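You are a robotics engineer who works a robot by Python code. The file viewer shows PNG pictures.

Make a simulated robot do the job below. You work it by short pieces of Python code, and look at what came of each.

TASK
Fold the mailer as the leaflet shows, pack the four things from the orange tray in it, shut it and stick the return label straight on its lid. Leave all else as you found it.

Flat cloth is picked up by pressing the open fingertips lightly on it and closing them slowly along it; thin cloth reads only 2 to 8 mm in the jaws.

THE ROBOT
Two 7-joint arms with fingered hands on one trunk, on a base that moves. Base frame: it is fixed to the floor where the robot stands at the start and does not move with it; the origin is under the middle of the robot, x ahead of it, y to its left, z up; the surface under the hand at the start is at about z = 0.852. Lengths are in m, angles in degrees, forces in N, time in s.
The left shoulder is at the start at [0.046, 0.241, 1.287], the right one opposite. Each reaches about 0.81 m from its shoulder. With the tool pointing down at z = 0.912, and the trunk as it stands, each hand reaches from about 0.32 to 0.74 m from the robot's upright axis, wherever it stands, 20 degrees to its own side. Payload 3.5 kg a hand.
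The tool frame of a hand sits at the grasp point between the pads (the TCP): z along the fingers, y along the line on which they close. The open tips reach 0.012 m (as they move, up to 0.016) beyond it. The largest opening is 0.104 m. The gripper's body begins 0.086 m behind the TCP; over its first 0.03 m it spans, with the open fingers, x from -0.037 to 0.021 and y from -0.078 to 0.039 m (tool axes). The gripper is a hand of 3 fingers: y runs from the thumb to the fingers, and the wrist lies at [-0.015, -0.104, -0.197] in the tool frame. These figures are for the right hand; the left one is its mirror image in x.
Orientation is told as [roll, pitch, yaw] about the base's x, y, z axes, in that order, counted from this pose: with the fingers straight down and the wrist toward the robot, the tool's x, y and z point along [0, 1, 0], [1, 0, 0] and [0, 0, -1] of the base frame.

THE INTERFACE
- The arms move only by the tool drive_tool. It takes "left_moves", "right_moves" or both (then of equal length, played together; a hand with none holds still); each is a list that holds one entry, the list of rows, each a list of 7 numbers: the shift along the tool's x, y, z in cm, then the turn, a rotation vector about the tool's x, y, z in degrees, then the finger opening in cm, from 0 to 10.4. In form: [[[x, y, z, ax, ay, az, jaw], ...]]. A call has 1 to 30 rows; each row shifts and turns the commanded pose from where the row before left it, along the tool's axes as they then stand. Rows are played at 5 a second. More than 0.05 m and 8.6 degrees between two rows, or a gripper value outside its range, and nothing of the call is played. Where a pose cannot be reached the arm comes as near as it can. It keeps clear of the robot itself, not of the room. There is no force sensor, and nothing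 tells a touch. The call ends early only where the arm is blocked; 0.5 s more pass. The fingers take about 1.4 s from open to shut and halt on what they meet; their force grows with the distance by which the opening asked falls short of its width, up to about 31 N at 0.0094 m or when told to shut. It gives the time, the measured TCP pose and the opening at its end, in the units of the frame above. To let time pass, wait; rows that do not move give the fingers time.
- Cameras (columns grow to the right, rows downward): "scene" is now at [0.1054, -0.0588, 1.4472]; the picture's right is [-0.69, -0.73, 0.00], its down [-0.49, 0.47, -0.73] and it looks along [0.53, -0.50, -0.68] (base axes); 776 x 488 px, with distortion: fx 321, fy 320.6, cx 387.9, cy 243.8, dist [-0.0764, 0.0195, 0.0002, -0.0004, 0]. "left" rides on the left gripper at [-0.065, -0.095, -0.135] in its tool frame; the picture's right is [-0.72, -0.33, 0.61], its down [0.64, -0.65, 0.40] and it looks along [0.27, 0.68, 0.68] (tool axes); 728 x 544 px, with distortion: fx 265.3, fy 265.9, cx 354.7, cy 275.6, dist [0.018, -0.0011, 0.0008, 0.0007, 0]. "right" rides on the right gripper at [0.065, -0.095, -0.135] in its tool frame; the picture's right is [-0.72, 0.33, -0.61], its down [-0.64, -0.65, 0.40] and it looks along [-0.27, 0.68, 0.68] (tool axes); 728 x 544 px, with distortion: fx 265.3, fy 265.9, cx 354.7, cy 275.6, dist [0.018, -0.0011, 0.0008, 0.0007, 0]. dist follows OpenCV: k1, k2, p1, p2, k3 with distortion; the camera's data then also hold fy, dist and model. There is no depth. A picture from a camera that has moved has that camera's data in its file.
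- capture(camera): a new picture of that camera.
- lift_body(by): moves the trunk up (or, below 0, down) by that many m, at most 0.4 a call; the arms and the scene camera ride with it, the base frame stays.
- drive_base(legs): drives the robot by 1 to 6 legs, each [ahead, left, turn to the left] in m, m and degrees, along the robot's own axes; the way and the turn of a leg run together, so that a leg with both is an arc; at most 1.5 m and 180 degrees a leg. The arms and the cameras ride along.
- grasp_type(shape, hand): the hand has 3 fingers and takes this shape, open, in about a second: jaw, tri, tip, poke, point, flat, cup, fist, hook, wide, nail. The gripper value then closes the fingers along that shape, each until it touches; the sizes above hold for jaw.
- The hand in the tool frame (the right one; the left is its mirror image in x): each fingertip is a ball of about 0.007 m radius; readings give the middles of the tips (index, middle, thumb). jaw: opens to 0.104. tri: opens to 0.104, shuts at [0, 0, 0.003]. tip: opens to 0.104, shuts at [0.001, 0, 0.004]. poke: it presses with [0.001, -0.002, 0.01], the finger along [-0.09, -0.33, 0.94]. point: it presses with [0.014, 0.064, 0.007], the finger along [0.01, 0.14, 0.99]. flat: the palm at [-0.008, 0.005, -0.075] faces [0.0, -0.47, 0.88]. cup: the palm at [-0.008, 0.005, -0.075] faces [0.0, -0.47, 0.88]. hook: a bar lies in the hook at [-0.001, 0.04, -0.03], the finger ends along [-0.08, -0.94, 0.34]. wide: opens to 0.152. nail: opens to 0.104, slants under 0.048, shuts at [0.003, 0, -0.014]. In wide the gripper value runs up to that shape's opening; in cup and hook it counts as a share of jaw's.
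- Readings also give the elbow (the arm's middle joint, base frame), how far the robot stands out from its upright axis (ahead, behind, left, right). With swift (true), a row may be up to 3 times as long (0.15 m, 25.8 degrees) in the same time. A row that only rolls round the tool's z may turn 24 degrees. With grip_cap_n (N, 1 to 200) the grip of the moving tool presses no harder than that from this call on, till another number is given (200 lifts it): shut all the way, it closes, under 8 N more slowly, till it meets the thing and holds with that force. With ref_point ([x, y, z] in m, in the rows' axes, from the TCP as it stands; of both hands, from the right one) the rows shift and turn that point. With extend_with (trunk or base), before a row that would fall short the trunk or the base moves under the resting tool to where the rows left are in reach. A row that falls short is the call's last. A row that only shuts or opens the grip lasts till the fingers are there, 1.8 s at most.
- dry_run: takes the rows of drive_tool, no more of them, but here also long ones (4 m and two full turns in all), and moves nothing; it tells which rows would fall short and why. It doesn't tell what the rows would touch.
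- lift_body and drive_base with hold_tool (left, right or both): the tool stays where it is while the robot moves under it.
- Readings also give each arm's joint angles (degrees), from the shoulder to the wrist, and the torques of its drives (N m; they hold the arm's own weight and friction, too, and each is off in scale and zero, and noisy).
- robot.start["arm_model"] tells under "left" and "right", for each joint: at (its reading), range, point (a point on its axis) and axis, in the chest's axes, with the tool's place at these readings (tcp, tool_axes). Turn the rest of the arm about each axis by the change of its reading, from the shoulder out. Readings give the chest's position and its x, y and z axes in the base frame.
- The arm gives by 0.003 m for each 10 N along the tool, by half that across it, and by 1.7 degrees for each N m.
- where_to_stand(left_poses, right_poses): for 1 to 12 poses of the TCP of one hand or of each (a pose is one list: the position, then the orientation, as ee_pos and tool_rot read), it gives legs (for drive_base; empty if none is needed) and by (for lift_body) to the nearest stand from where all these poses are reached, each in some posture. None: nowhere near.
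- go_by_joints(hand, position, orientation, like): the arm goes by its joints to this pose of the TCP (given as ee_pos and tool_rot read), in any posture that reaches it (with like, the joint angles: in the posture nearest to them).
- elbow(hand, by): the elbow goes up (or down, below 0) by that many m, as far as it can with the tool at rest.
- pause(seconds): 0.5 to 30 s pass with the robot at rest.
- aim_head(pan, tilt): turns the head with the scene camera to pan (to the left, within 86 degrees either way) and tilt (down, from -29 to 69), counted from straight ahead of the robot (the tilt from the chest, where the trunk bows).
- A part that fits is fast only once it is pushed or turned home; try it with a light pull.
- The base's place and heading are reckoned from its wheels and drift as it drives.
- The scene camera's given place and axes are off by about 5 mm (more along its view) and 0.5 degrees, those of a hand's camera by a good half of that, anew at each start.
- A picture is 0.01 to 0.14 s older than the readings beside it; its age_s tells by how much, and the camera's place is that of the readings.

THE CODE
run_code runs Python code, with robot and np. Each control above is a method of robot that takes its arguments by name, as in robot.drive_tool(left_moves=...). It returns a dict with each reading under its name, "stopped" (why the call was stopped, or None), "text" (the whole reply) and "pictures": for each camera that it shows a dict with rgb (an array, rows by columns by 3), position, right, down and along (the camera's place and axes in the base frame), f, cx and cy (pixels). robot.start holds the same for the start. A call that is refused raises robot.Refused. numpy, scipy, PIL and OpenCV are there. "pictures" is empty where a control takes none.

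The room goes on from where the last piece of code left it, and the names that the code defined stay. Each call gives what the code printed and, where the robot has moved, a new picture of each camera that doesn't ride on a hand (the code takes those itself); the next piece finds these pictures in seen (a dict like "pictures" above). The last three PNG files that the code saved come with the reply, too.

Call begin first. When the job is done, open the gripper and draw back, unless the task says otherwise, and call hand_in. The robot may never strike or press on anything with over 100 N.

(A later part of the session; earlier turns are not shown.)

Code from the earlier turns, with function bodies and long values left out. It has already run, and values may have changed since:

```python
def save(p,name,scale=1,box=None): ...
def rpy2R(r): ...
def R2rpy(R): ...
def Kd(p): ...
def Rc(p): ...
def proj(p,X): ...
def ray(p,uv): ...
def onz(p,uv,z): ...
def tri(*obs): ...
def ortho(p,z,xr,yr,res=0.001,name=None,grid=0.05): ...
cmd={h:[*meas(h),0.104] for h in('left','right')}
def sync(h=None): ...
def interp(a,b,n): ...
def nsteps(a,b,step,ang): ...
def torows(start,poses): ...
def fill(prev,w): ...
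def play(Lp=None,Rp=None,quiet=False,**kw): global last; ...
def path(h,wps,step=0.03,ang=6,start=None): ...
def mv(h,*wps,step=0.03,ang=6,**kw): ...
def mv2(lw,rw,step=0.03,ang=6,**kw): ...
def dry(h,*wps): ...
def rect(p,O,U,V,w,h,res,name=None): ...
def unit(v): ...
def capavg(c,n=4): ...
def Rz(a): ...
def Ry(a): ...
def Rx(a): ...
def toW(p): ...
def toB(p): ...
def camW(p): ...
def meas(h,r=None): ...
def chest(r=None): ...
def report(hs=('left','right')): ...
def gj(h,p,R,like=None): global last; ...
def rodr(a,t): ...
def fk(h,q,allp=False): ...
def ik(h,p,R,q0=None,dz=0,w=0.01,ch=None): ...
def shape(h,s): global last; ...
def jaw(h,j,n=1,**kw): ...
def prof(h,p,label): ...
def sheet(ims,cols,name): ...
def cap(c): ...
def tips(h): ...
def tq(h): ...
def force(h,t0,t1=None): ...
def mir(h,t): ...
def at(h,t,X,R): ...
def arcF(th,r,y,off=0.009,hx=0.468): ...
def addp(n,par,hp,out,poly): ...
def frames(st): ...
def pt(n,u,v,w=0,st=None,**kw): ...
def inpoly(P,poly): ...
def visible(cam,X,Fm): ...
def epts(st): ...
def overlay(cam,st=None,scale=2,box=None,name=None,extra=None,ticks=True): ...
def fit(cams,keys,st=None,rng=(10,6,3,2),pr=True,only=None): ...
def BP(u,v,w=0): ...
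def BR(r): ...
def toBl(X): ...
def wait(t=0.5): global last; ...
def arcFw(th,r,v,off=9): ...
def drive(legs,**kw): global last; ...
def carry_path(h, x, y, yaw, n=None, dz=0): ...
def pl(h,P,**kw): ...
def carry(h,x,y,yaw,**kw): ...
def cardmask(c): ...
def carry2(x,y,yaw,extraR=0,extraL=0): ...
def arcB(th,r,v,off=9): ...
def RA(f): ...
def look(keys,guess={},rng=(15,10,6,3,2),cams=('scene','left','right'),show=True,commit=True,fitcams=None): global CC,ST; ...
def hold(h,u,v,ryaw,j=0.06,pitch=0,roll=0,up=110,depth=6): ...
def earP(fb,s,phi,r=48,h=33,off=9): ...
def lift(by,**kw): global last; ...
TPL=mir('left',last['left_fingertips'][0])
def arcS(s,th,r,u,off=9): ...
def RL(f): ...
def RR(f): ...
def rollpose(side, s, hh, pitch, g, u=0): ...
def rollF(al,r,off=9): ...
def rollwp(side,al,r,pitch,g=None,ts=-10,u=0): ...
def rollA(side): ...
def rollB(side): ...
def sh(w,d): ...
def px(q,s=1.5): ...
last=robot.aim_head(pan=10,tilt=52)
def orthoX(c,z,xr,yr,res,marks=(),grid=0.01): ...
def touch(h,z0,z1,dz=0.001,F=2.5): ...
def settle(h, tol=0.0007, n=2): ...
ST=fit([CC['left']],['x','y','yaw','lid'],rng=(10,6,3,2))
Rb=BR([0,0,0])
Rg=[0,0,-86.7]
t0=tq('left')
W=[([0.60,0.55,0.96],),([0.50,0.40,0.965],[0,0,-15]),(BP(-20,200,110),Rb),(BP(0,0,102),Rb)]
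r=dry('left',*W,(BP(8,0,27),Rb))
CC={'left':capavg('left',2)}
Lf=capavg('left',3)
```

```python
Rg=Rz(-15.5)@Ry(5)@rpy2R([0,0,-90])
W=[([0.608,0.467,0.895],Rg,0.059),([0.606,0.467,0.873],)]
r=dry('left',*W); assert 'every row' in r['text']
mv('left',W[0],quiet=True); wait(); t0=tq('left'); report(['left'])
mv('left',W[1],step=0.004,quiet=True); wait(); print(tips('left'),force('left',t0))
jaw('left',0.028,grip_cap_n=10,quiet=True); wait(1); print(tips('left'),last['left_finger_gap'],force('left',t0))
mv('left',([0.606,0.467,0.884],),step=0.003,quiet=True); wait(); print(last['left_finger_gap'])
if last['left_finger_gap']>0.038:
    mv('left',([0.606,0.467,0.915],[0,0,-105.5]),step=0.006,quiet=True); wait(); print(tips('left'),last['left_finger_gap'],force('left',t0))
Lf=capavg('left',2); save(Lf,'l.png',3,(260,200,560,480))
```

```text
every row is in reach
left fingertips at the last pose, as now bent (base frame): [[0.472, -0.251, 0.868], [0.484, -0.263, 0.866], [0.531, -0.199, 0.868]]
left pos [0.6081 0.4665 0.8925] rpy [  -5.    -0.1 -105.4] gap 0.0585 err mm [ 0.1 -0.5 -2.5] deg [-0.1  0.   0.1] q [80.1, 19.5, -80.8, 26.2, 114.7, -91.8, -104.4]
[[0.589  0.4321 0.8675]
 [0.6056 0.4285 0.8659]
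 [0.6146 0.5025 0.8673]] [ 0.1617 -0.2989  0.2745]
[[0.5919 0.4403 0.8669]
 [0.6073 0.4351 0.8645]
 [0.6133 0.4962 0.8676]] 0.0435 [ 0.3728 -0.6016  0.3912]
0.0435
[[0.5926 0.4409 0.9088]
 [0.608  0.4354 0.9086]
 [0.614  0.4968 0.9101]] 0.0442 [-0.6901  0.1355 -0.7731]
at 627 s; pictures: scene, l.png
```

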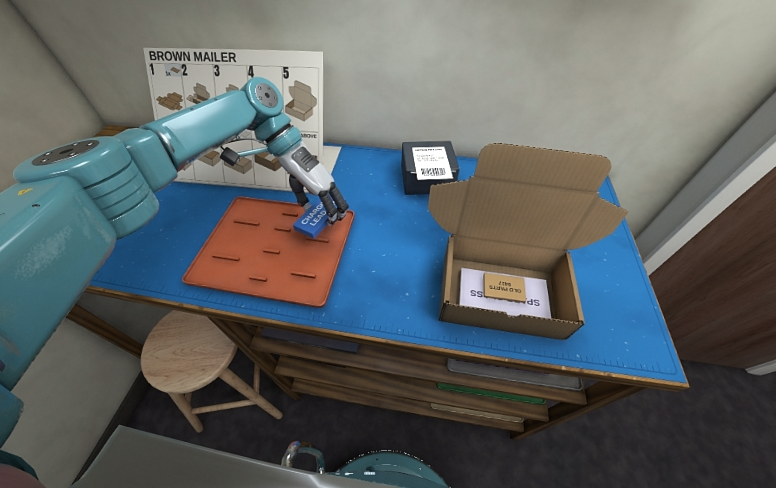

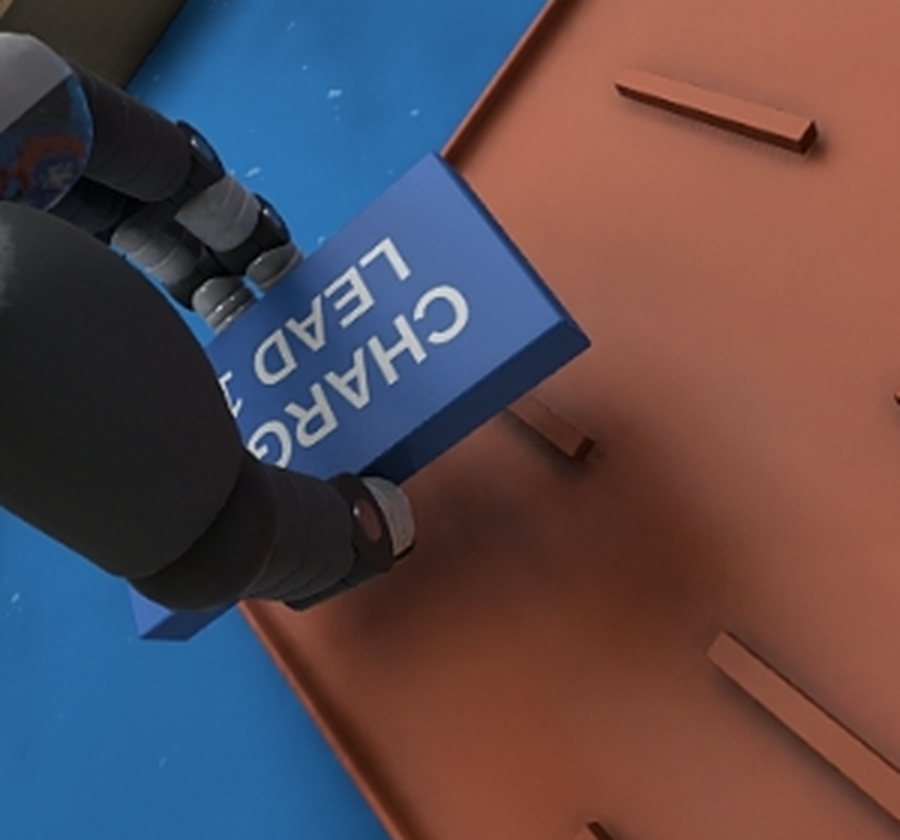

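```python
W=[([0.60,0.46,0.965],),([0.50,0.36,0.97],[0,0,-15]),(BP(-20,200,112),Rb),(BP(0,-3,105),Rb)]
r=dry('left',*W,(BP(9,-3,29),Rb)); assert 'every row' in r['text']
mv('left',*W,step=0.025,ang=6,quiet=True)
mv('left',(BP(10,-2,46),Rb),step=0.015); wait()
touch('left',0.891,0.883,dz=0.0015,F=1.8)
print(toBl(tips('left')))
jaw('left',0.060,quiet=True); wait()
mv('left',(BP(9,-2,55),),(BP(0,0,115),),step=0.012,quiet=True,grip_cap_n=200); wait()
CC={'left':capavg('left',2)}; overlay(CC['left'],scale=None,name='l.png')
mv('left',(BP(-30,120,135),),([0.50,0.40,1.02],[0,0,-50],0.03),step=0.03); wait()
```

```text
every row is in reach
left fingertips at the last pose, as now bent (base frame): [[0.295, -0.543, 0.878], [0.303, -0.528, 0.878], [0.243, -0.512, 0.879]]
left pos [0.5495 0.0951 0.8977] rpy [ 0.2 -0.1  4.5] gap 0.0442 err mm [ 0.8 -0.2 -3.3] deg [ 0.2 -0.1  0. ] q [74.2, -12.5, -92.5, 74.7, 31.5, -86.6, 90.8]
0.8895 0.8877 [0.8839 0.8833 0.8843] [-0.5  0.8  1.2]
0.888 0.8861 [0.8823 0.8817 0.8827] [0.4 0.  1. ]
0.8865 0.8857 [0.8819 0.8813 0.8823] [-0.6  0.5  4.4]
[[ 39.328   -9.7548  26.8906]
 [ 39.3591   6.9461  26.3198]
 [-20.0634  -3.7522  27.2936]]
left pos [0.4988 0.3978 1.0178] rpy [ -0.   -0.2 -49.9] gap 0.0285 err mm [-1.2 -2.2 -2.2] deg [-0.2 -0.1  0.1] q [89.2, 60.5, -84.7, 122.5, 80.9, -54.4, 9.6]
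at 648 s; pictures: scene, l.png
```

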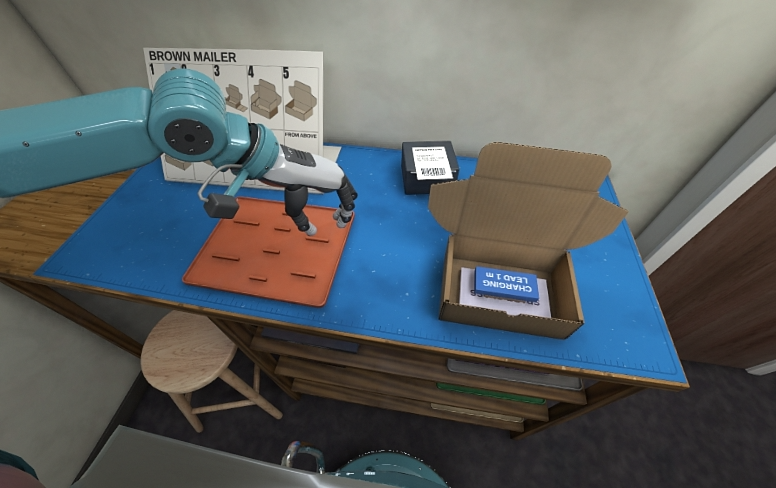

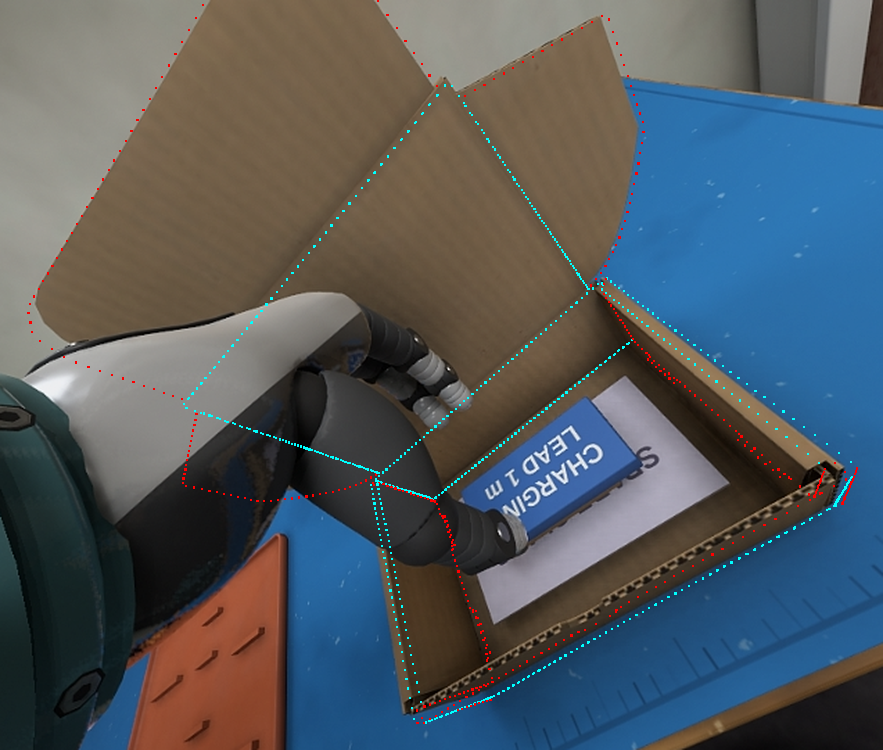

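```python
lift(0.07)
rp=toW([*last['robot x, y, heading'][:2],0]); hd=last['robot x, y, heading'][2]+29.1
d=Rz(-hd)@(np.array([0.105,0.065,0])-rp); print(d)
drive([[float(d[0]),float(d[1]),0.3]])
last=robot.aim_head(pan=0,tilt=45); report()
q=ik('right',[0.50,-0.22,1.08],[0,0,55],q0=[65,60,-55,105,85,-65,-10]); print(q)
mv('right',([0.48,-0.40,1.10],[0,0,40]))
gj('right',[0.50,-0.30,1.10],[0,0,55],like=q[0]); wait()
look(['x','y','yaw','lid','B','F'],rng=(10,6,3,2))
```

```text
None [0.0978 0.2049 1.3005] [ 0.9954  0.0705 -0.0645] [-0.396, 0.358]
[ 0.0203 -0.1372  0.    ]
None [0.1027 0.0736 0.    ] 4.200000000000003 [0.489, 0.24, 0.546, 0.699]
left pos [0.5295 0.2654 1.0883] rpy [ -0.   -0.2 -49.6] gap 0.0285 err mm [ 1.5 -0.3  0.8] deg [0. 0. 0.] q [64.8, 54.4, -57.7, 118.6, 76.6, -67.7, 4.4]
right pos [ 0.4497 -0.4927  1.1295] rpy [ 0.1  0.1 30. ] gap 0.0451 err mm [ 0.6  0.1 -0.5] deg [0. 0. 0.] q [-6.5, 58.8, 57.3, 92.8, 82.8, -104.8, -41.6]
(array([ 18.,  88., -18., 124.,  99., -54., -20.]), np.float64(0.0), np.float64(0.0), array([ 0.22, -0.47,  1.28]))
right pos [ 0.4816 -0.3994  1.1007] rpy [ 0.   0.  39.8] gap 0.0451 err mm [1.6 0.6 0.7] deg [ 0.   0.  -0.2] q [-7.8, 57.4, 43.9, 105.8, 87.0, -95.1, -35.8]
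None
right pos [ 0.4996 -0.3002  1.0999] rpy [-0.2  0.1 55.1] gap 0.0451 err mm [-0.4 -0.2 -0.1] deg [-0.2 -0.1  0.1] q [26.0, 103.1, -32.4, 113.4, 124.6, -48.0, -47.7]
{'x': 0.5434, 'y': 0.0971, 'yaw': 3.6, 'lid': -1.1, 'B': 88.3, 'F': 89.4} n 880 med 0.48
at 657 s; pictures: scene, scene.png, left.png, right.png
```

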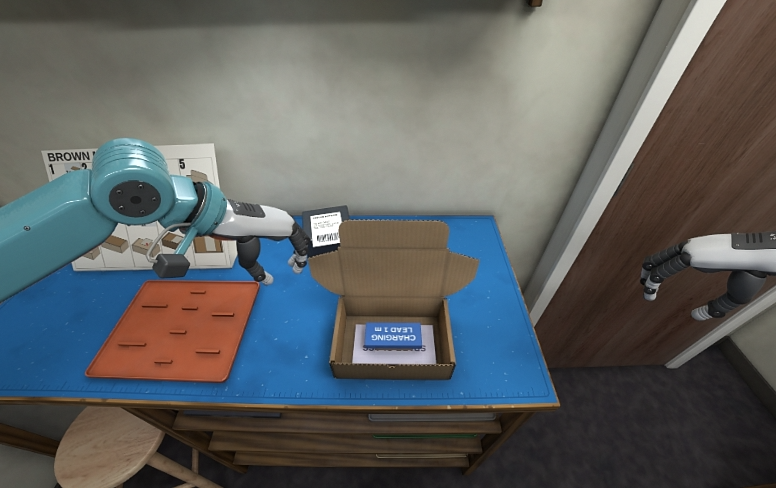

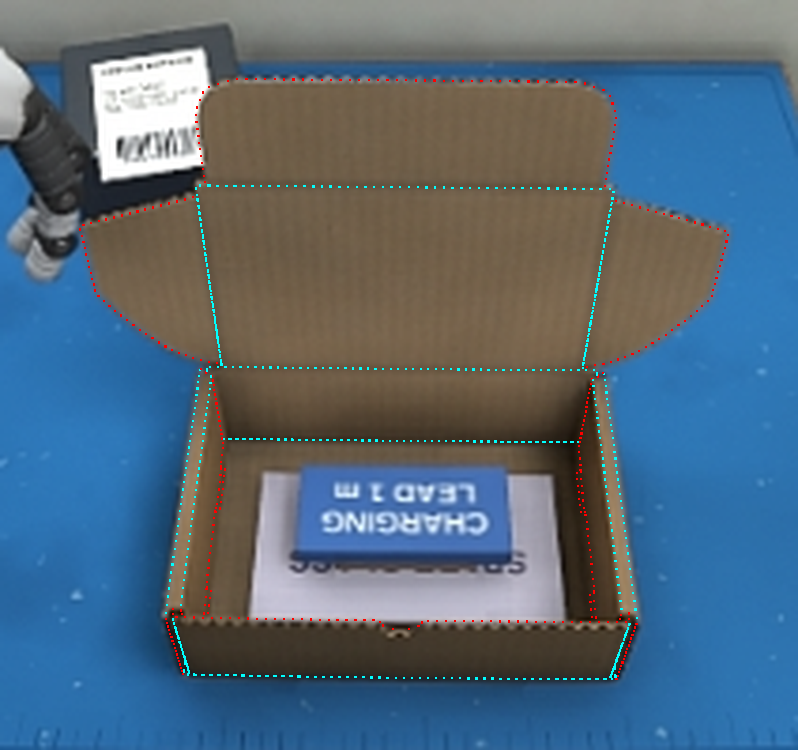

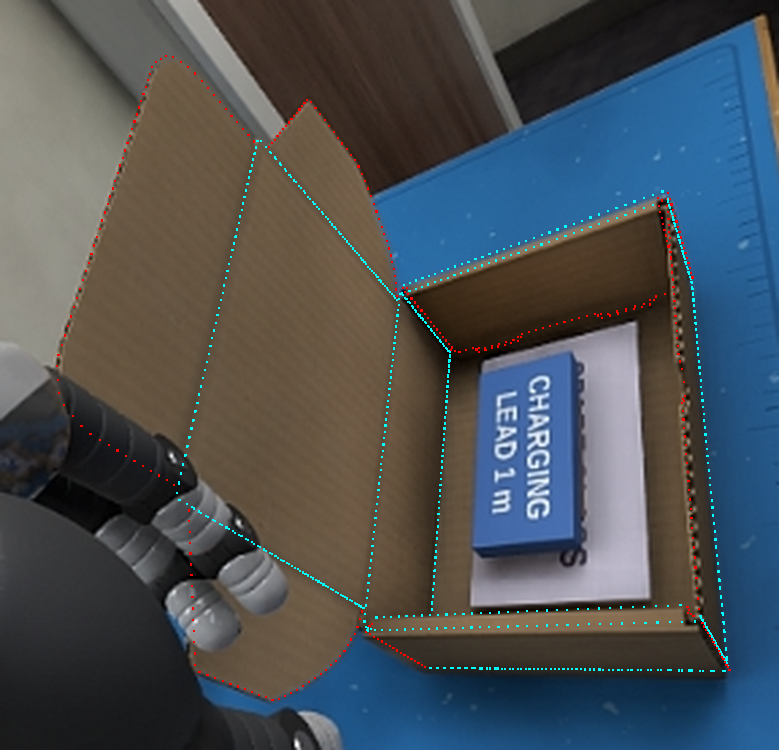

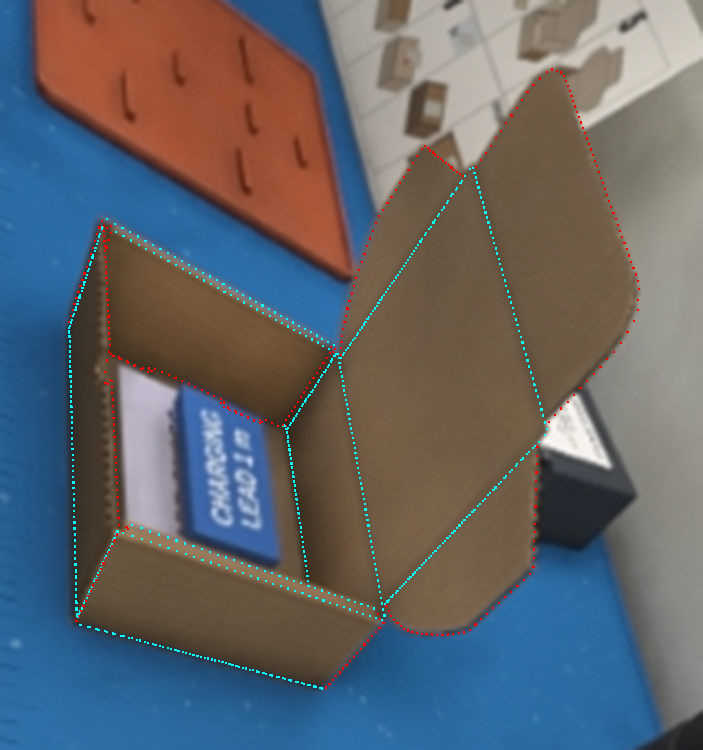

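```python
shape('right','point'); wait(); TP=np.array(last['right_fingertips'][0])
Rh=BR([0,-8,0]); Ph=pt('T',287,-30)
print(toBl(Ph),ik('left',Ph+[0,0,0.07],Rh),ik('left',Ph,Rh))
def dustP(k,phi,a=78,r=47,off=9,**kw):
    s=1 if k=='L' else -1
    return pt('d'+k,137+a,s*(97+r),-off,**{'d'+k:phi},**kw)
Re=BR([0,-12,84])
WR_=[at('right',TP,BP(20,-215,150),Re),at('right',TP,dustP('R',-20)+[0,-0.05,0],Re),at('right',TP,dustP('R',-20),Re)]+[at('right',TP,dustP('R',f),Re) for f in (0,15,30,45,60,75,90,100)]
r=dry('right',*WR_)
WL=[([0.54,0.2,1.16],[0,-8,-10],0.035),(Ph+[0,0,0.075],Rh),(Ph,Rh)]
r2=dry('left',*WL)
```

```text
right point [[0.0141, 0.0642, -0.0004], [-0.0105, -0.0074, -0.0518], [0.0194, 0.0326, -0.0267]] 0.0002
[ 78.7876 -30.     217.4847] (array([104.,   8., -97.,  96.,  54., -82.,  91.]), np.float64(0.0), np.float64(0.0), array([0.42, 0.35, 1.35])) (array([ 91.,   8., -96.,  95.,  42., -83.,  91.]), np.float64(0.0), np.float64(0.0), array([0.43, 0.35, 1.28]))
every row is in reach
right fingertips at the last pose, as now bent (base frame): [[0.252, -0.62, 1.002], [0.23, -0.701, 1.044], [0.229, -0.649, 1.022]]
every row is in reach
left fingertips at the last pose, as now bent (base frame): [[0.345, -0.596, 1.071], [0.352, -0.581, 1.071], [0.307, -0.572, 1.066]]
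at 659 s; pictures: scene
```

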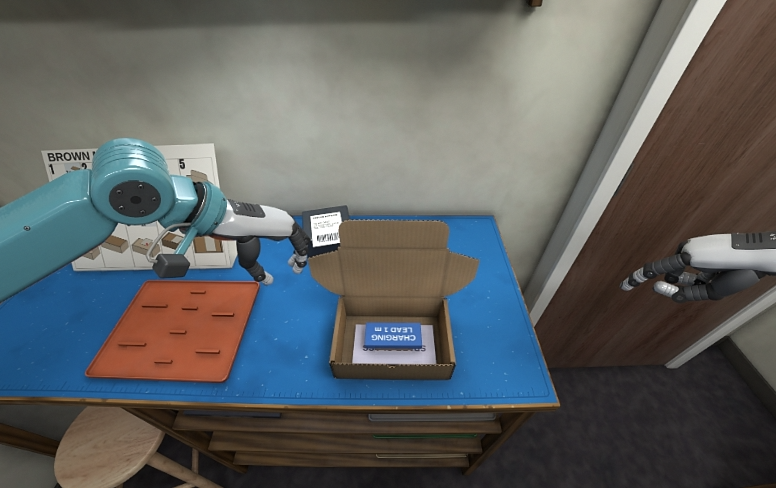

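```python
mv('left',*WL[:2]); mv('left',WL[2],step=0.012)
jaw('left',0.0,grip_cap_n=15,quiet=True); wait(); print(toBl(tips('left')))
mv('right',*WR_[:3],step=0.025); wait(); print(toBl(tips('right')))
st=look(['x','y','yaw','lid','T'],commit=False)
```

```text
left pos [0.6241 0.0696 1.1479] rpy [ 0.1 -8.   3.5] gap 0.0334 err mm [ 0.2 -2.5  0.4] deg [ 0.1  0.  -0.1] q [83.3, 6.0, -72.5, 95.1, 35.3, -98.8, 74.7]
left pos [0.6247 0.0706 1.0721] rpy [ 0.1 -8.   3.5] gap 0.0334 err mm [ 0.8 -1.5 -0.4] deg [ 0.1  0.  -0.1] q [76.1, 7.3, -78.7, 94.7, 28.5, -92.5, 78.3]
[[ 84.4338 -39.6217 213.2107]
 [ 85.9909 -21.1244 215.3374]
 [ 72.3398 -32.501  213.1673]]
right pos [ 0.6622 -0.097   0.9847] rpy [ -0.1 -12.   87.6] gap 0.096 err mm [-0.2 -0.3 -1.2] deg [-0.  -0.1 -0. ] q [55.8, 32.6, -40.7, 60.1, 96.9, -78.9, -74.4]
[[  99.3527 -138.7868  143.4184]
 [ 113.3195 -222.1306  185.0131]
 [  90.261  -175.1012  163.1786]]
{'x': 0.5448, 'y': 0.0976, 'yaw': 3.4, 'lid': -0.3, 'T': 1.3} n 772 med 0.49
at 670 s; pictures: scene, scene.png, left.png, right.png
```

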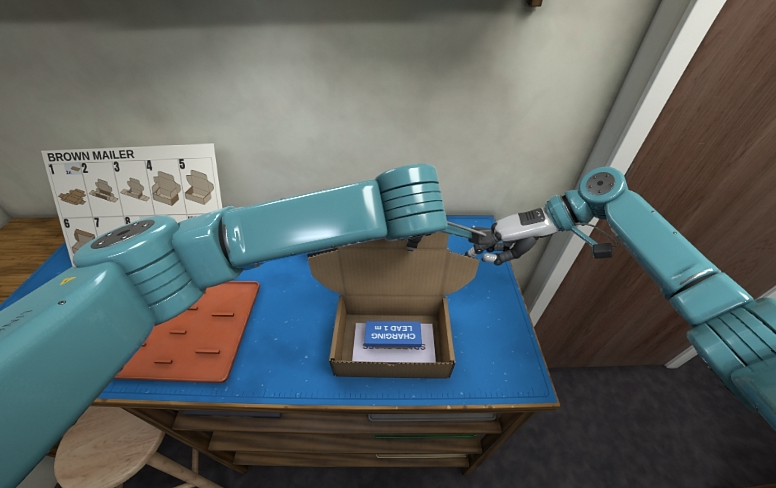

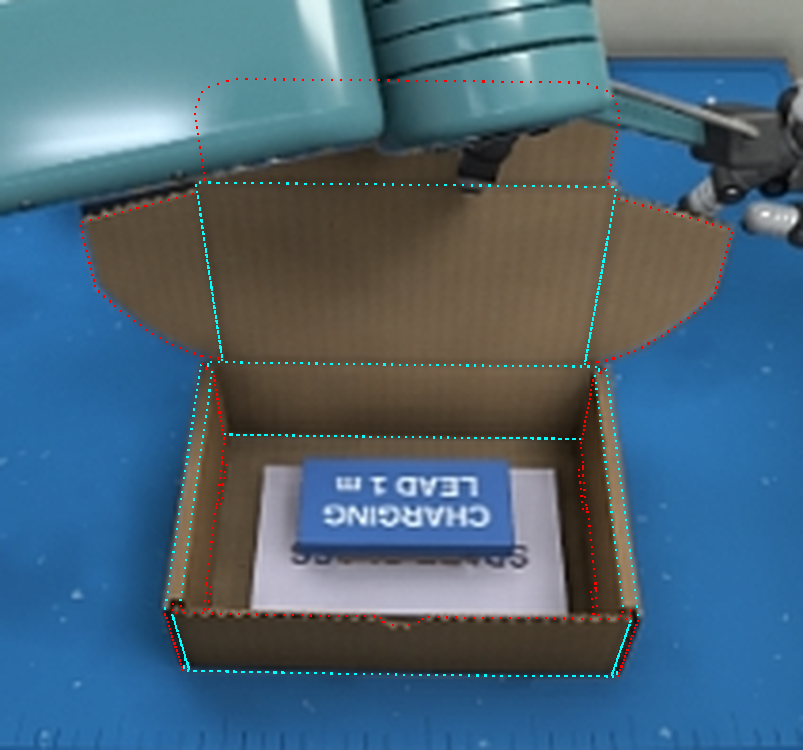

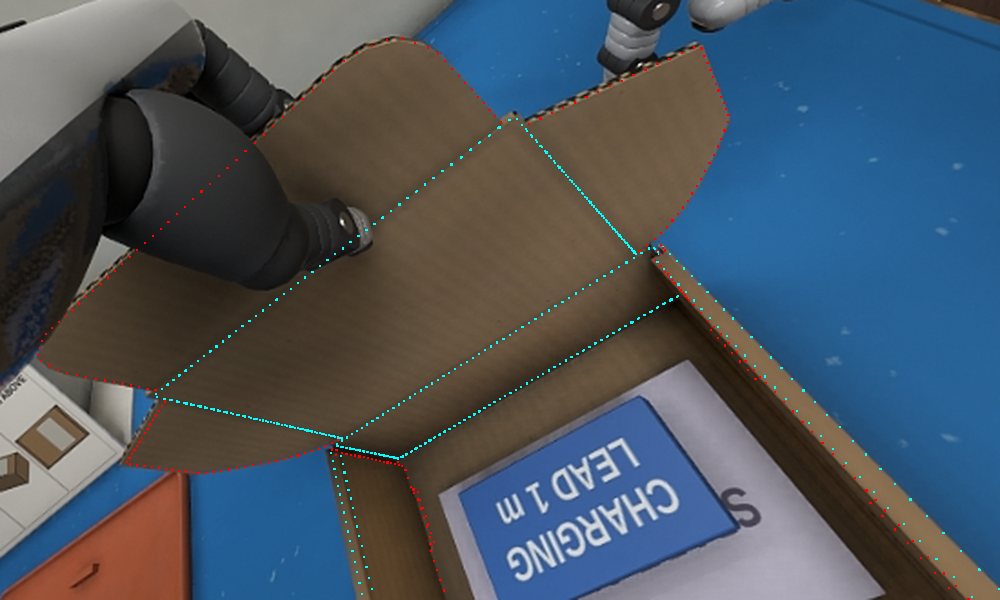

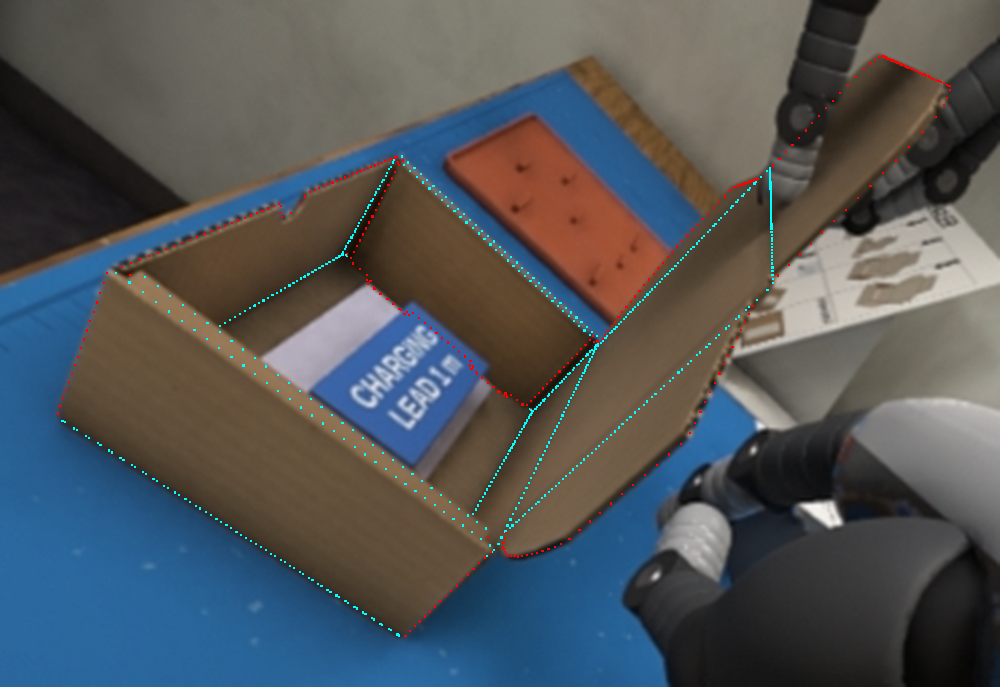

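```python
mv('right',*WR_[3:],step=0.008); wait(); print(toBl(tips('right')))
st=look(['x','y','yaw','lid','dR'],dict(dR=97),commit=False,show=False); overlay(CC['left'],st,scale=None,name='l1.png')
mv('right',at('right',TP,dustP('R',75),Re),at('right',TP,dustP('R',50),Re),at('right',TP,BP(45,-190,150),Re),step=0.012,quiet=True); wait(1)
look(['x','y','yaw','lid','dR','T'],dict(dR=60),show=False); overlay(CC['left'],scale=None,name='l2.png'); overlay(CC['scene'],scale=None,name='s.png')
```

```text
right pos [ 0.587  -0.0626  0.9887] rpy [ -0.1 -12.1  87.5] gap 0.0001 err mm [-0.7 -1.7 -0.8] deg [ 0.1 -0.1 -0.1] q [44.8, 41.3, -41.3, 88.6, 95.4, -70.3, -58.5]
[[  26.3078 -100.2982  146.9058]
 [  40.4893 -182.7407  188.6131]
 [  17.5951 -135.6311  166.7786]]
{'x': 0.5421, 'y': 0.1151, 'yaw': -1.9, 'lid': 0.5, 'dR': 71.0} n 136 med 0.8
{'x': 0.5366, 'y': 0.1207, 'yaw': -9.6, 'lid': -3.0, 'dR': 20.2, 'T': -1.6} n 377 med 0.51
at 678 s; pictures: scene, l1.png, l2.png, s.png
```

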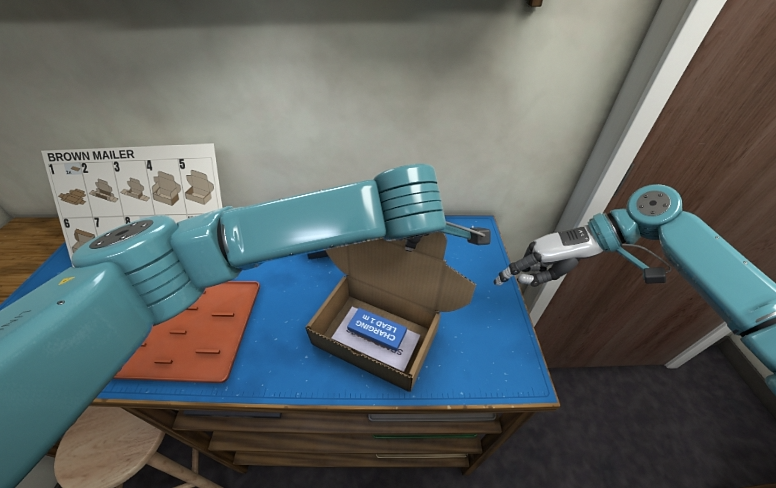

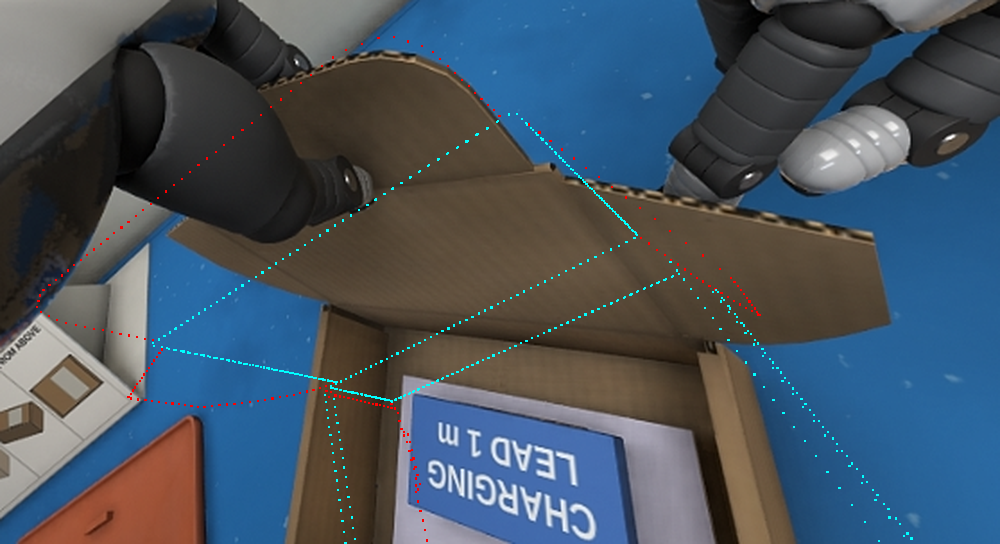

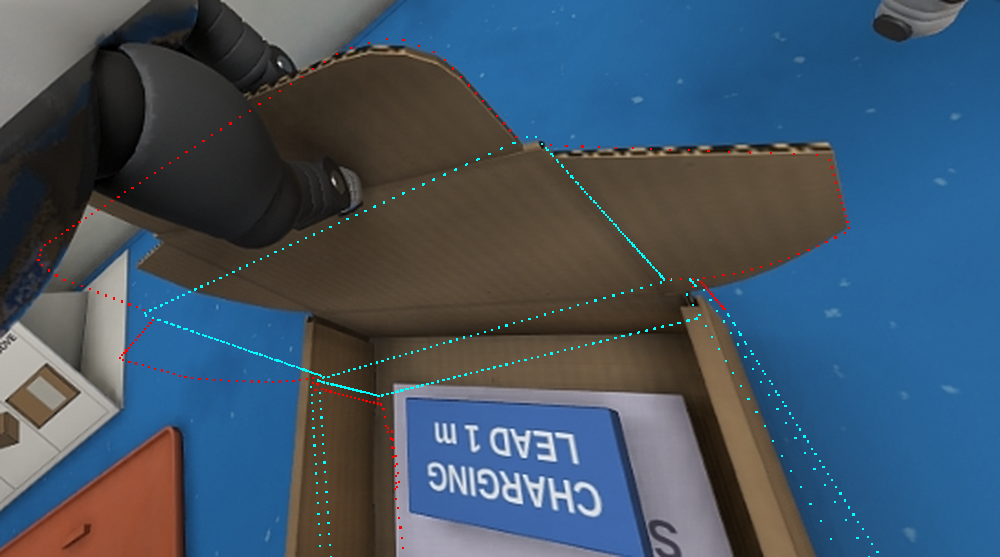

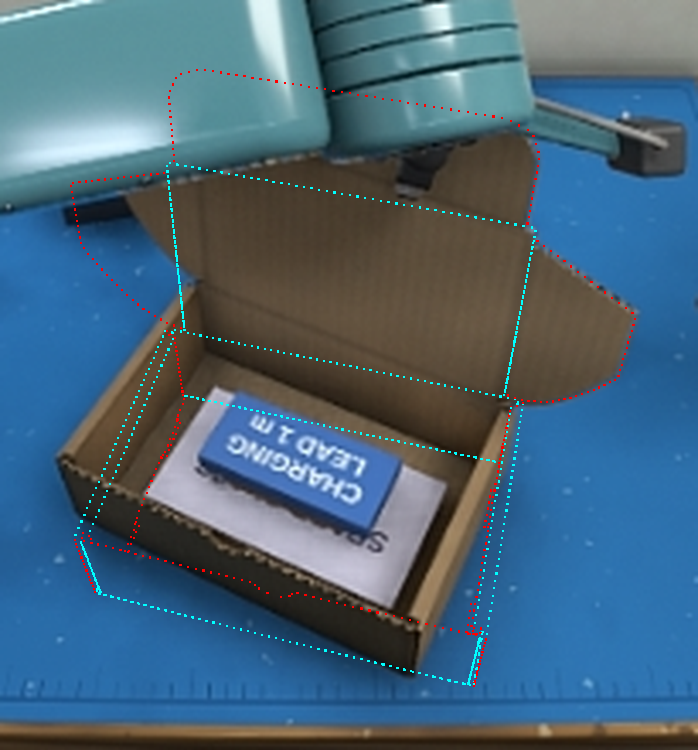

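```python
jaw('left',0.04,grip_cap_n=200,quiet=True)
mv('left',(cmd['left'][0]+[0,0,0.08],),([0.52,0.28,1.12],[0,-5,-45]),step=0.025,quiet=True); wait()
look(['x','y','yaw','lid','dR','T','B'],dict(x=0.555,y=0.135,yaw=-24,lid=0,dR=3,T=0),rng=(25,20,15,10,6,3,2))
c=CC['right']; q=proj(c,pt('lid',137,-100)).astype(int); print(q)
overlay(c,scale=6,box=(q[0]-70,q[1]-60,q[0]+70,q[1]+60),name='right.png')
```

```text
{'x': 0.5572, 'y': 0.1324, 'yaw': -21.7, 'lid': -2.3, 'dR': 2.5, 'T': 1.6, 'B': 88.2} n 801 med 0.49
[320 242]
at 683 s; pictures: scene, scene.png, left.png, right.png
```

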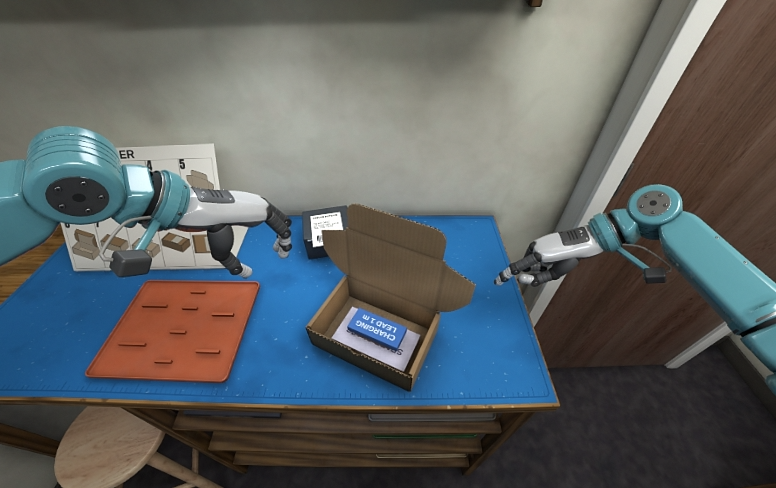

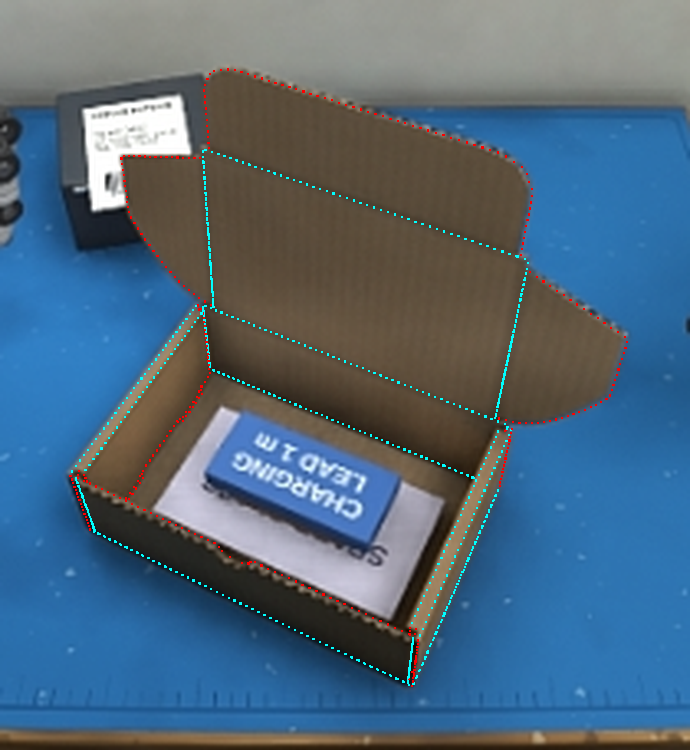

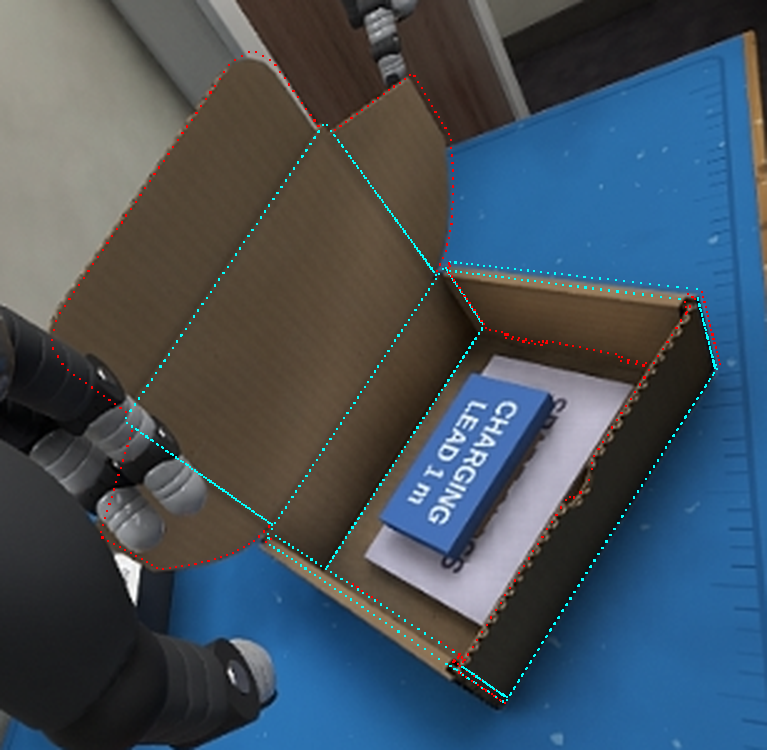

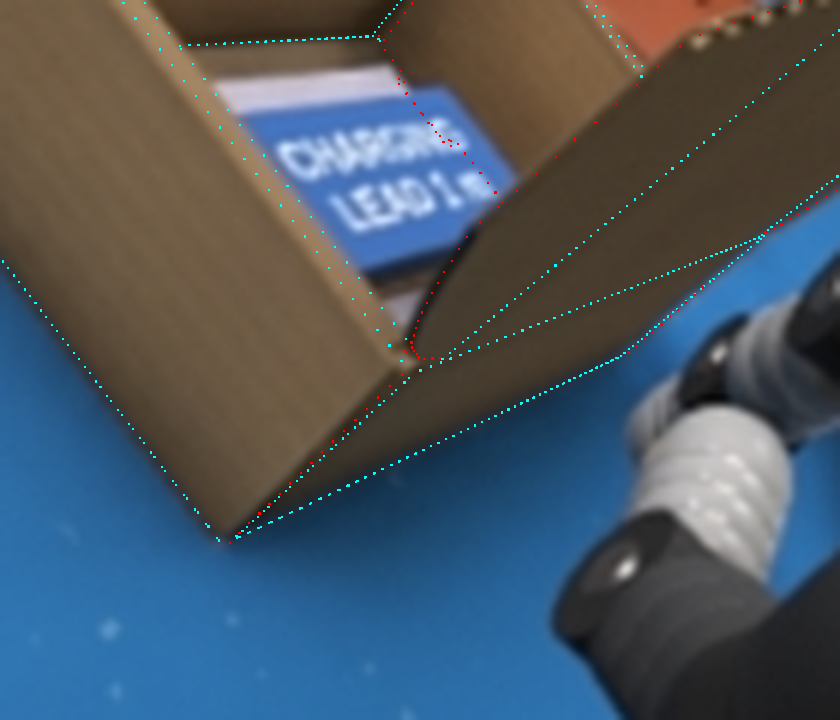

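```python
shape('right','jaw'); jaw('right',0.003,quiet=True)
Rv=BR([0,-35,22])
W=[(BP(110,-235,130),Rv),(BP(105,-215,32),Rv)]
r=dry('right',*W); assert 'every row' in r['text']
mv('right',*W); wait(); c=capavg('right',4); print(toBl(c['position']))
im=rect(c,BP(69.3,-80,50),BR([0,0,0])[:,0]*-1,[0,0,1],0.07,0.05,0.00007); im.save('a.png')
q=proj(c,pt('lid',137,-100)).astype(int); print(q)
overlay(c,scale=7,box=(q[0]-70,q[1]-60,q[0]+70,q[1]+60),name='right.png')
```

```text
right jaw [[0.0061, 0.0589, 0.0034], [-0.011, 0.0512, 0.0044], [0.0008, -0.0568, 0.0028]] 0.0941
every row is in reach
right fingertips at the last pose, as now bent (base frame): [[0.21, -0.713, 0.889], [0.201, -0.728, 0.889], [0.193, -0.71, 0.879]]
right pos [ 0.5736 -0.1063  0.8859] rpy [ -0.1 -34.6   0.2] gap 0.0035 err mm [-1.6 -0.1 -1.1] deg [-0.1  0.4 -0.1] q [-11.7, 11.8, -15.2, 110.1, -39.3, -29.9, 49.3]
[ -63.7922 -212.1866   88.3   ]
[234 146]
at 693 s; pictures: scene, a.png, right.png
```

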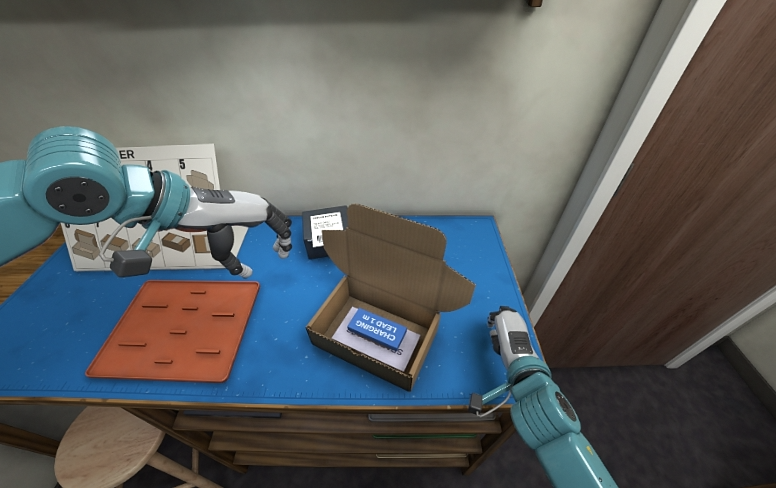

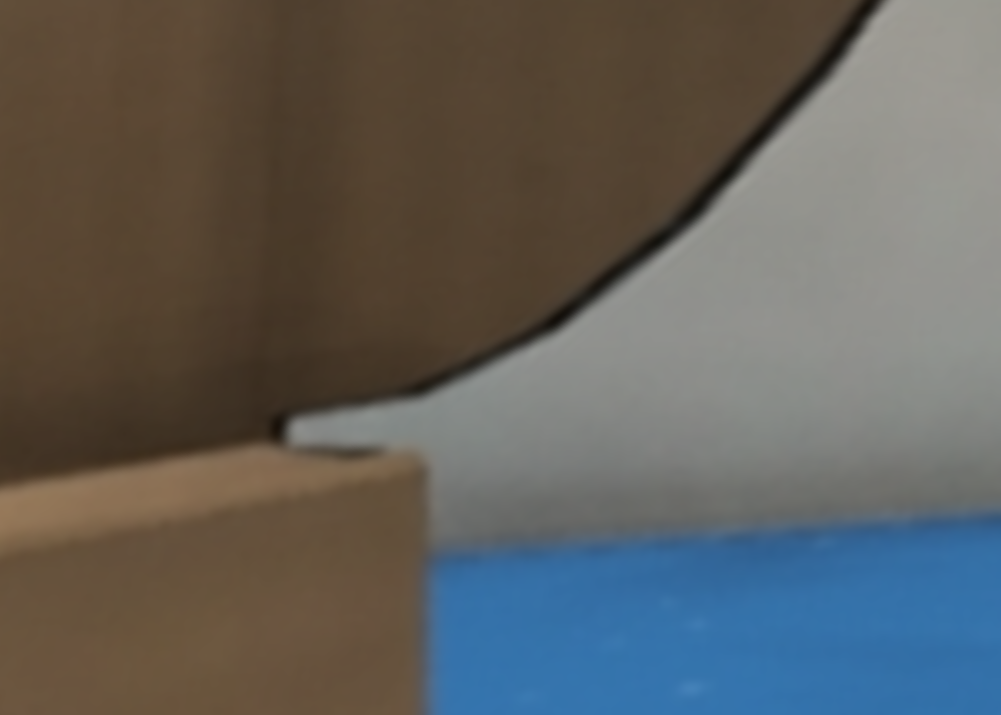

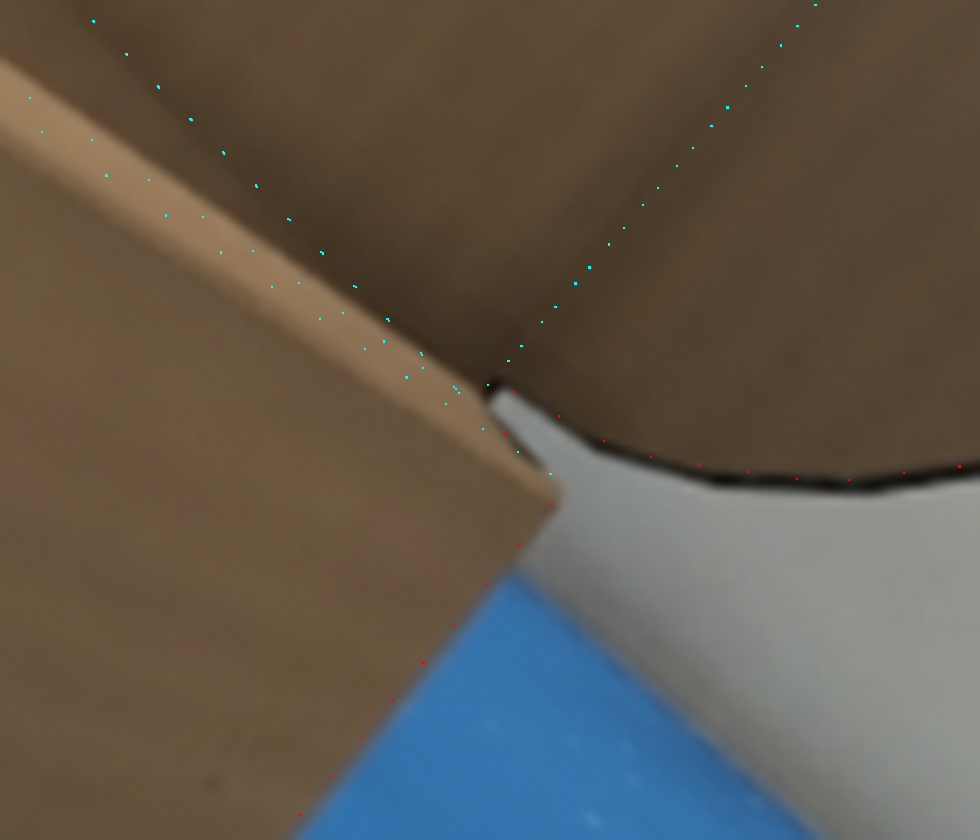

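```python
mv('right',(BP(100,-240,140),BR([0,-25,40])),(BP(40,-290,170),BR([0,-12,80])),quiet=True)
shape('right','point'); wait(); TP=np.array(last['right_fingertips'][0])
def wallhold(h,v,press=4):
    R=BR([0,0,0]); mv(h,(BP(-80,v*0.5,150),R,0.03),(BP(-71,v,110),),quiet=True)
    mv(h,(BP(-70.5,v,46),),step=0.015,quiet=True); jaw(h,0.0,grip_cap_n=25,quiet=True); wait(); t0=tq(h)
    mv(h,(cmd[h][0]-[0,0,press/1000],),step=0.002,quiet=True); wait(); print('wallhold',force(h,t0).round(1),toBl(tips(h)).round(0).tolist())
dry('left',(BP(-80,-20,150),BR([0,0,0]),0.03),(BP(-70,-40,42),))
wallhold('left',-40)
look(['x','y','yaw','lid'],rng=(8,5,3,2),show=False)
Re=BR([0,-12,84])
def dustpath(k,seq,a=50,r=42):
    h='left' if k=='L' else 'right'; T=TPL if k=='L' else TP; R=BR([0,-12,-84 if k=='L' else 84])
    return [at(h,T,dustP(k,f,a=a,r=r,lid=l),R) for f,l in seq]
SEQ=[(-20,0),(0,0),(12,8),(25,15),(38,20),(52,18),(66,14),(80,9),(92,5),(102,2)]
WR_=dustpath('R',SEQ); pre=[sh(WR_[0],[-40,-70,20]),sh(WR_[0],[0,-60,0])]
r=dry('right',*pre,*WR_); assert 'every row' in r['text']
mv('right',*pre,WR_[0],step=0.025,quiet=True); t0=tq('right')
mv('right',*WR_[1:5],step=0.007); wait(); print(toBl(tips('right')))
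st=look(['x','y','yaw','lid','dR'],dict(dR=38,lid=20),commit=False)
```

```text
right point [[0.0148, 0.0684, -0.0017], [-0.0098, -0.0081, -0.0519], [0.0191, 0.0436, -0.0249]] 0.0001
every row is in reach
left fingertips at the last pose, as now bent (base frame): [[0.236, -0.491, 0.893], [0.25, -0.481, 0.893], [0.206, -0.445, 0.894]]
wallhold [0.9 0.6 6.1] [[-65.0, -47.0, 43.0], [-65.0, -30.0, 41.0], [-77.0, -41.0, 42.0]]
{'x': 0.5569, 'y': 0.133, 'yaw': -21.4, 'lid': -2.7} n 649 med 0.49
every row is in reach
right fingertips at the last pose, as now bent (base frame): [[0.242, -0.579, 0.972], [0.188, -0.644, 1.013], [0.209, -0.596, 0.992]]
right pos [ 0.5279 -0.0691  0.951 ] rpy [  0.1 -11.9  62.2] gap 0.0961 err mm [ 0.5 -0.6  0.3] deg [-0.   0.1 -0.4] q [26.2, 55.3, -42.5, 115.3, 70.0, -43.7, -20.0]
[[  39.2123 -137.3296  108.4106]
 [  54.71   -217.4894  149.6334]
 [  31.582  -171.7858  128.9303]]
{'x': 0.5549, 'y': 0.1328, 'yaw': -21.0, 'lid': 16.0, 'dR': 39.1} n 604 med 0.49
at 710 s; pictures: scene, scene.png, left.png, right.png
```

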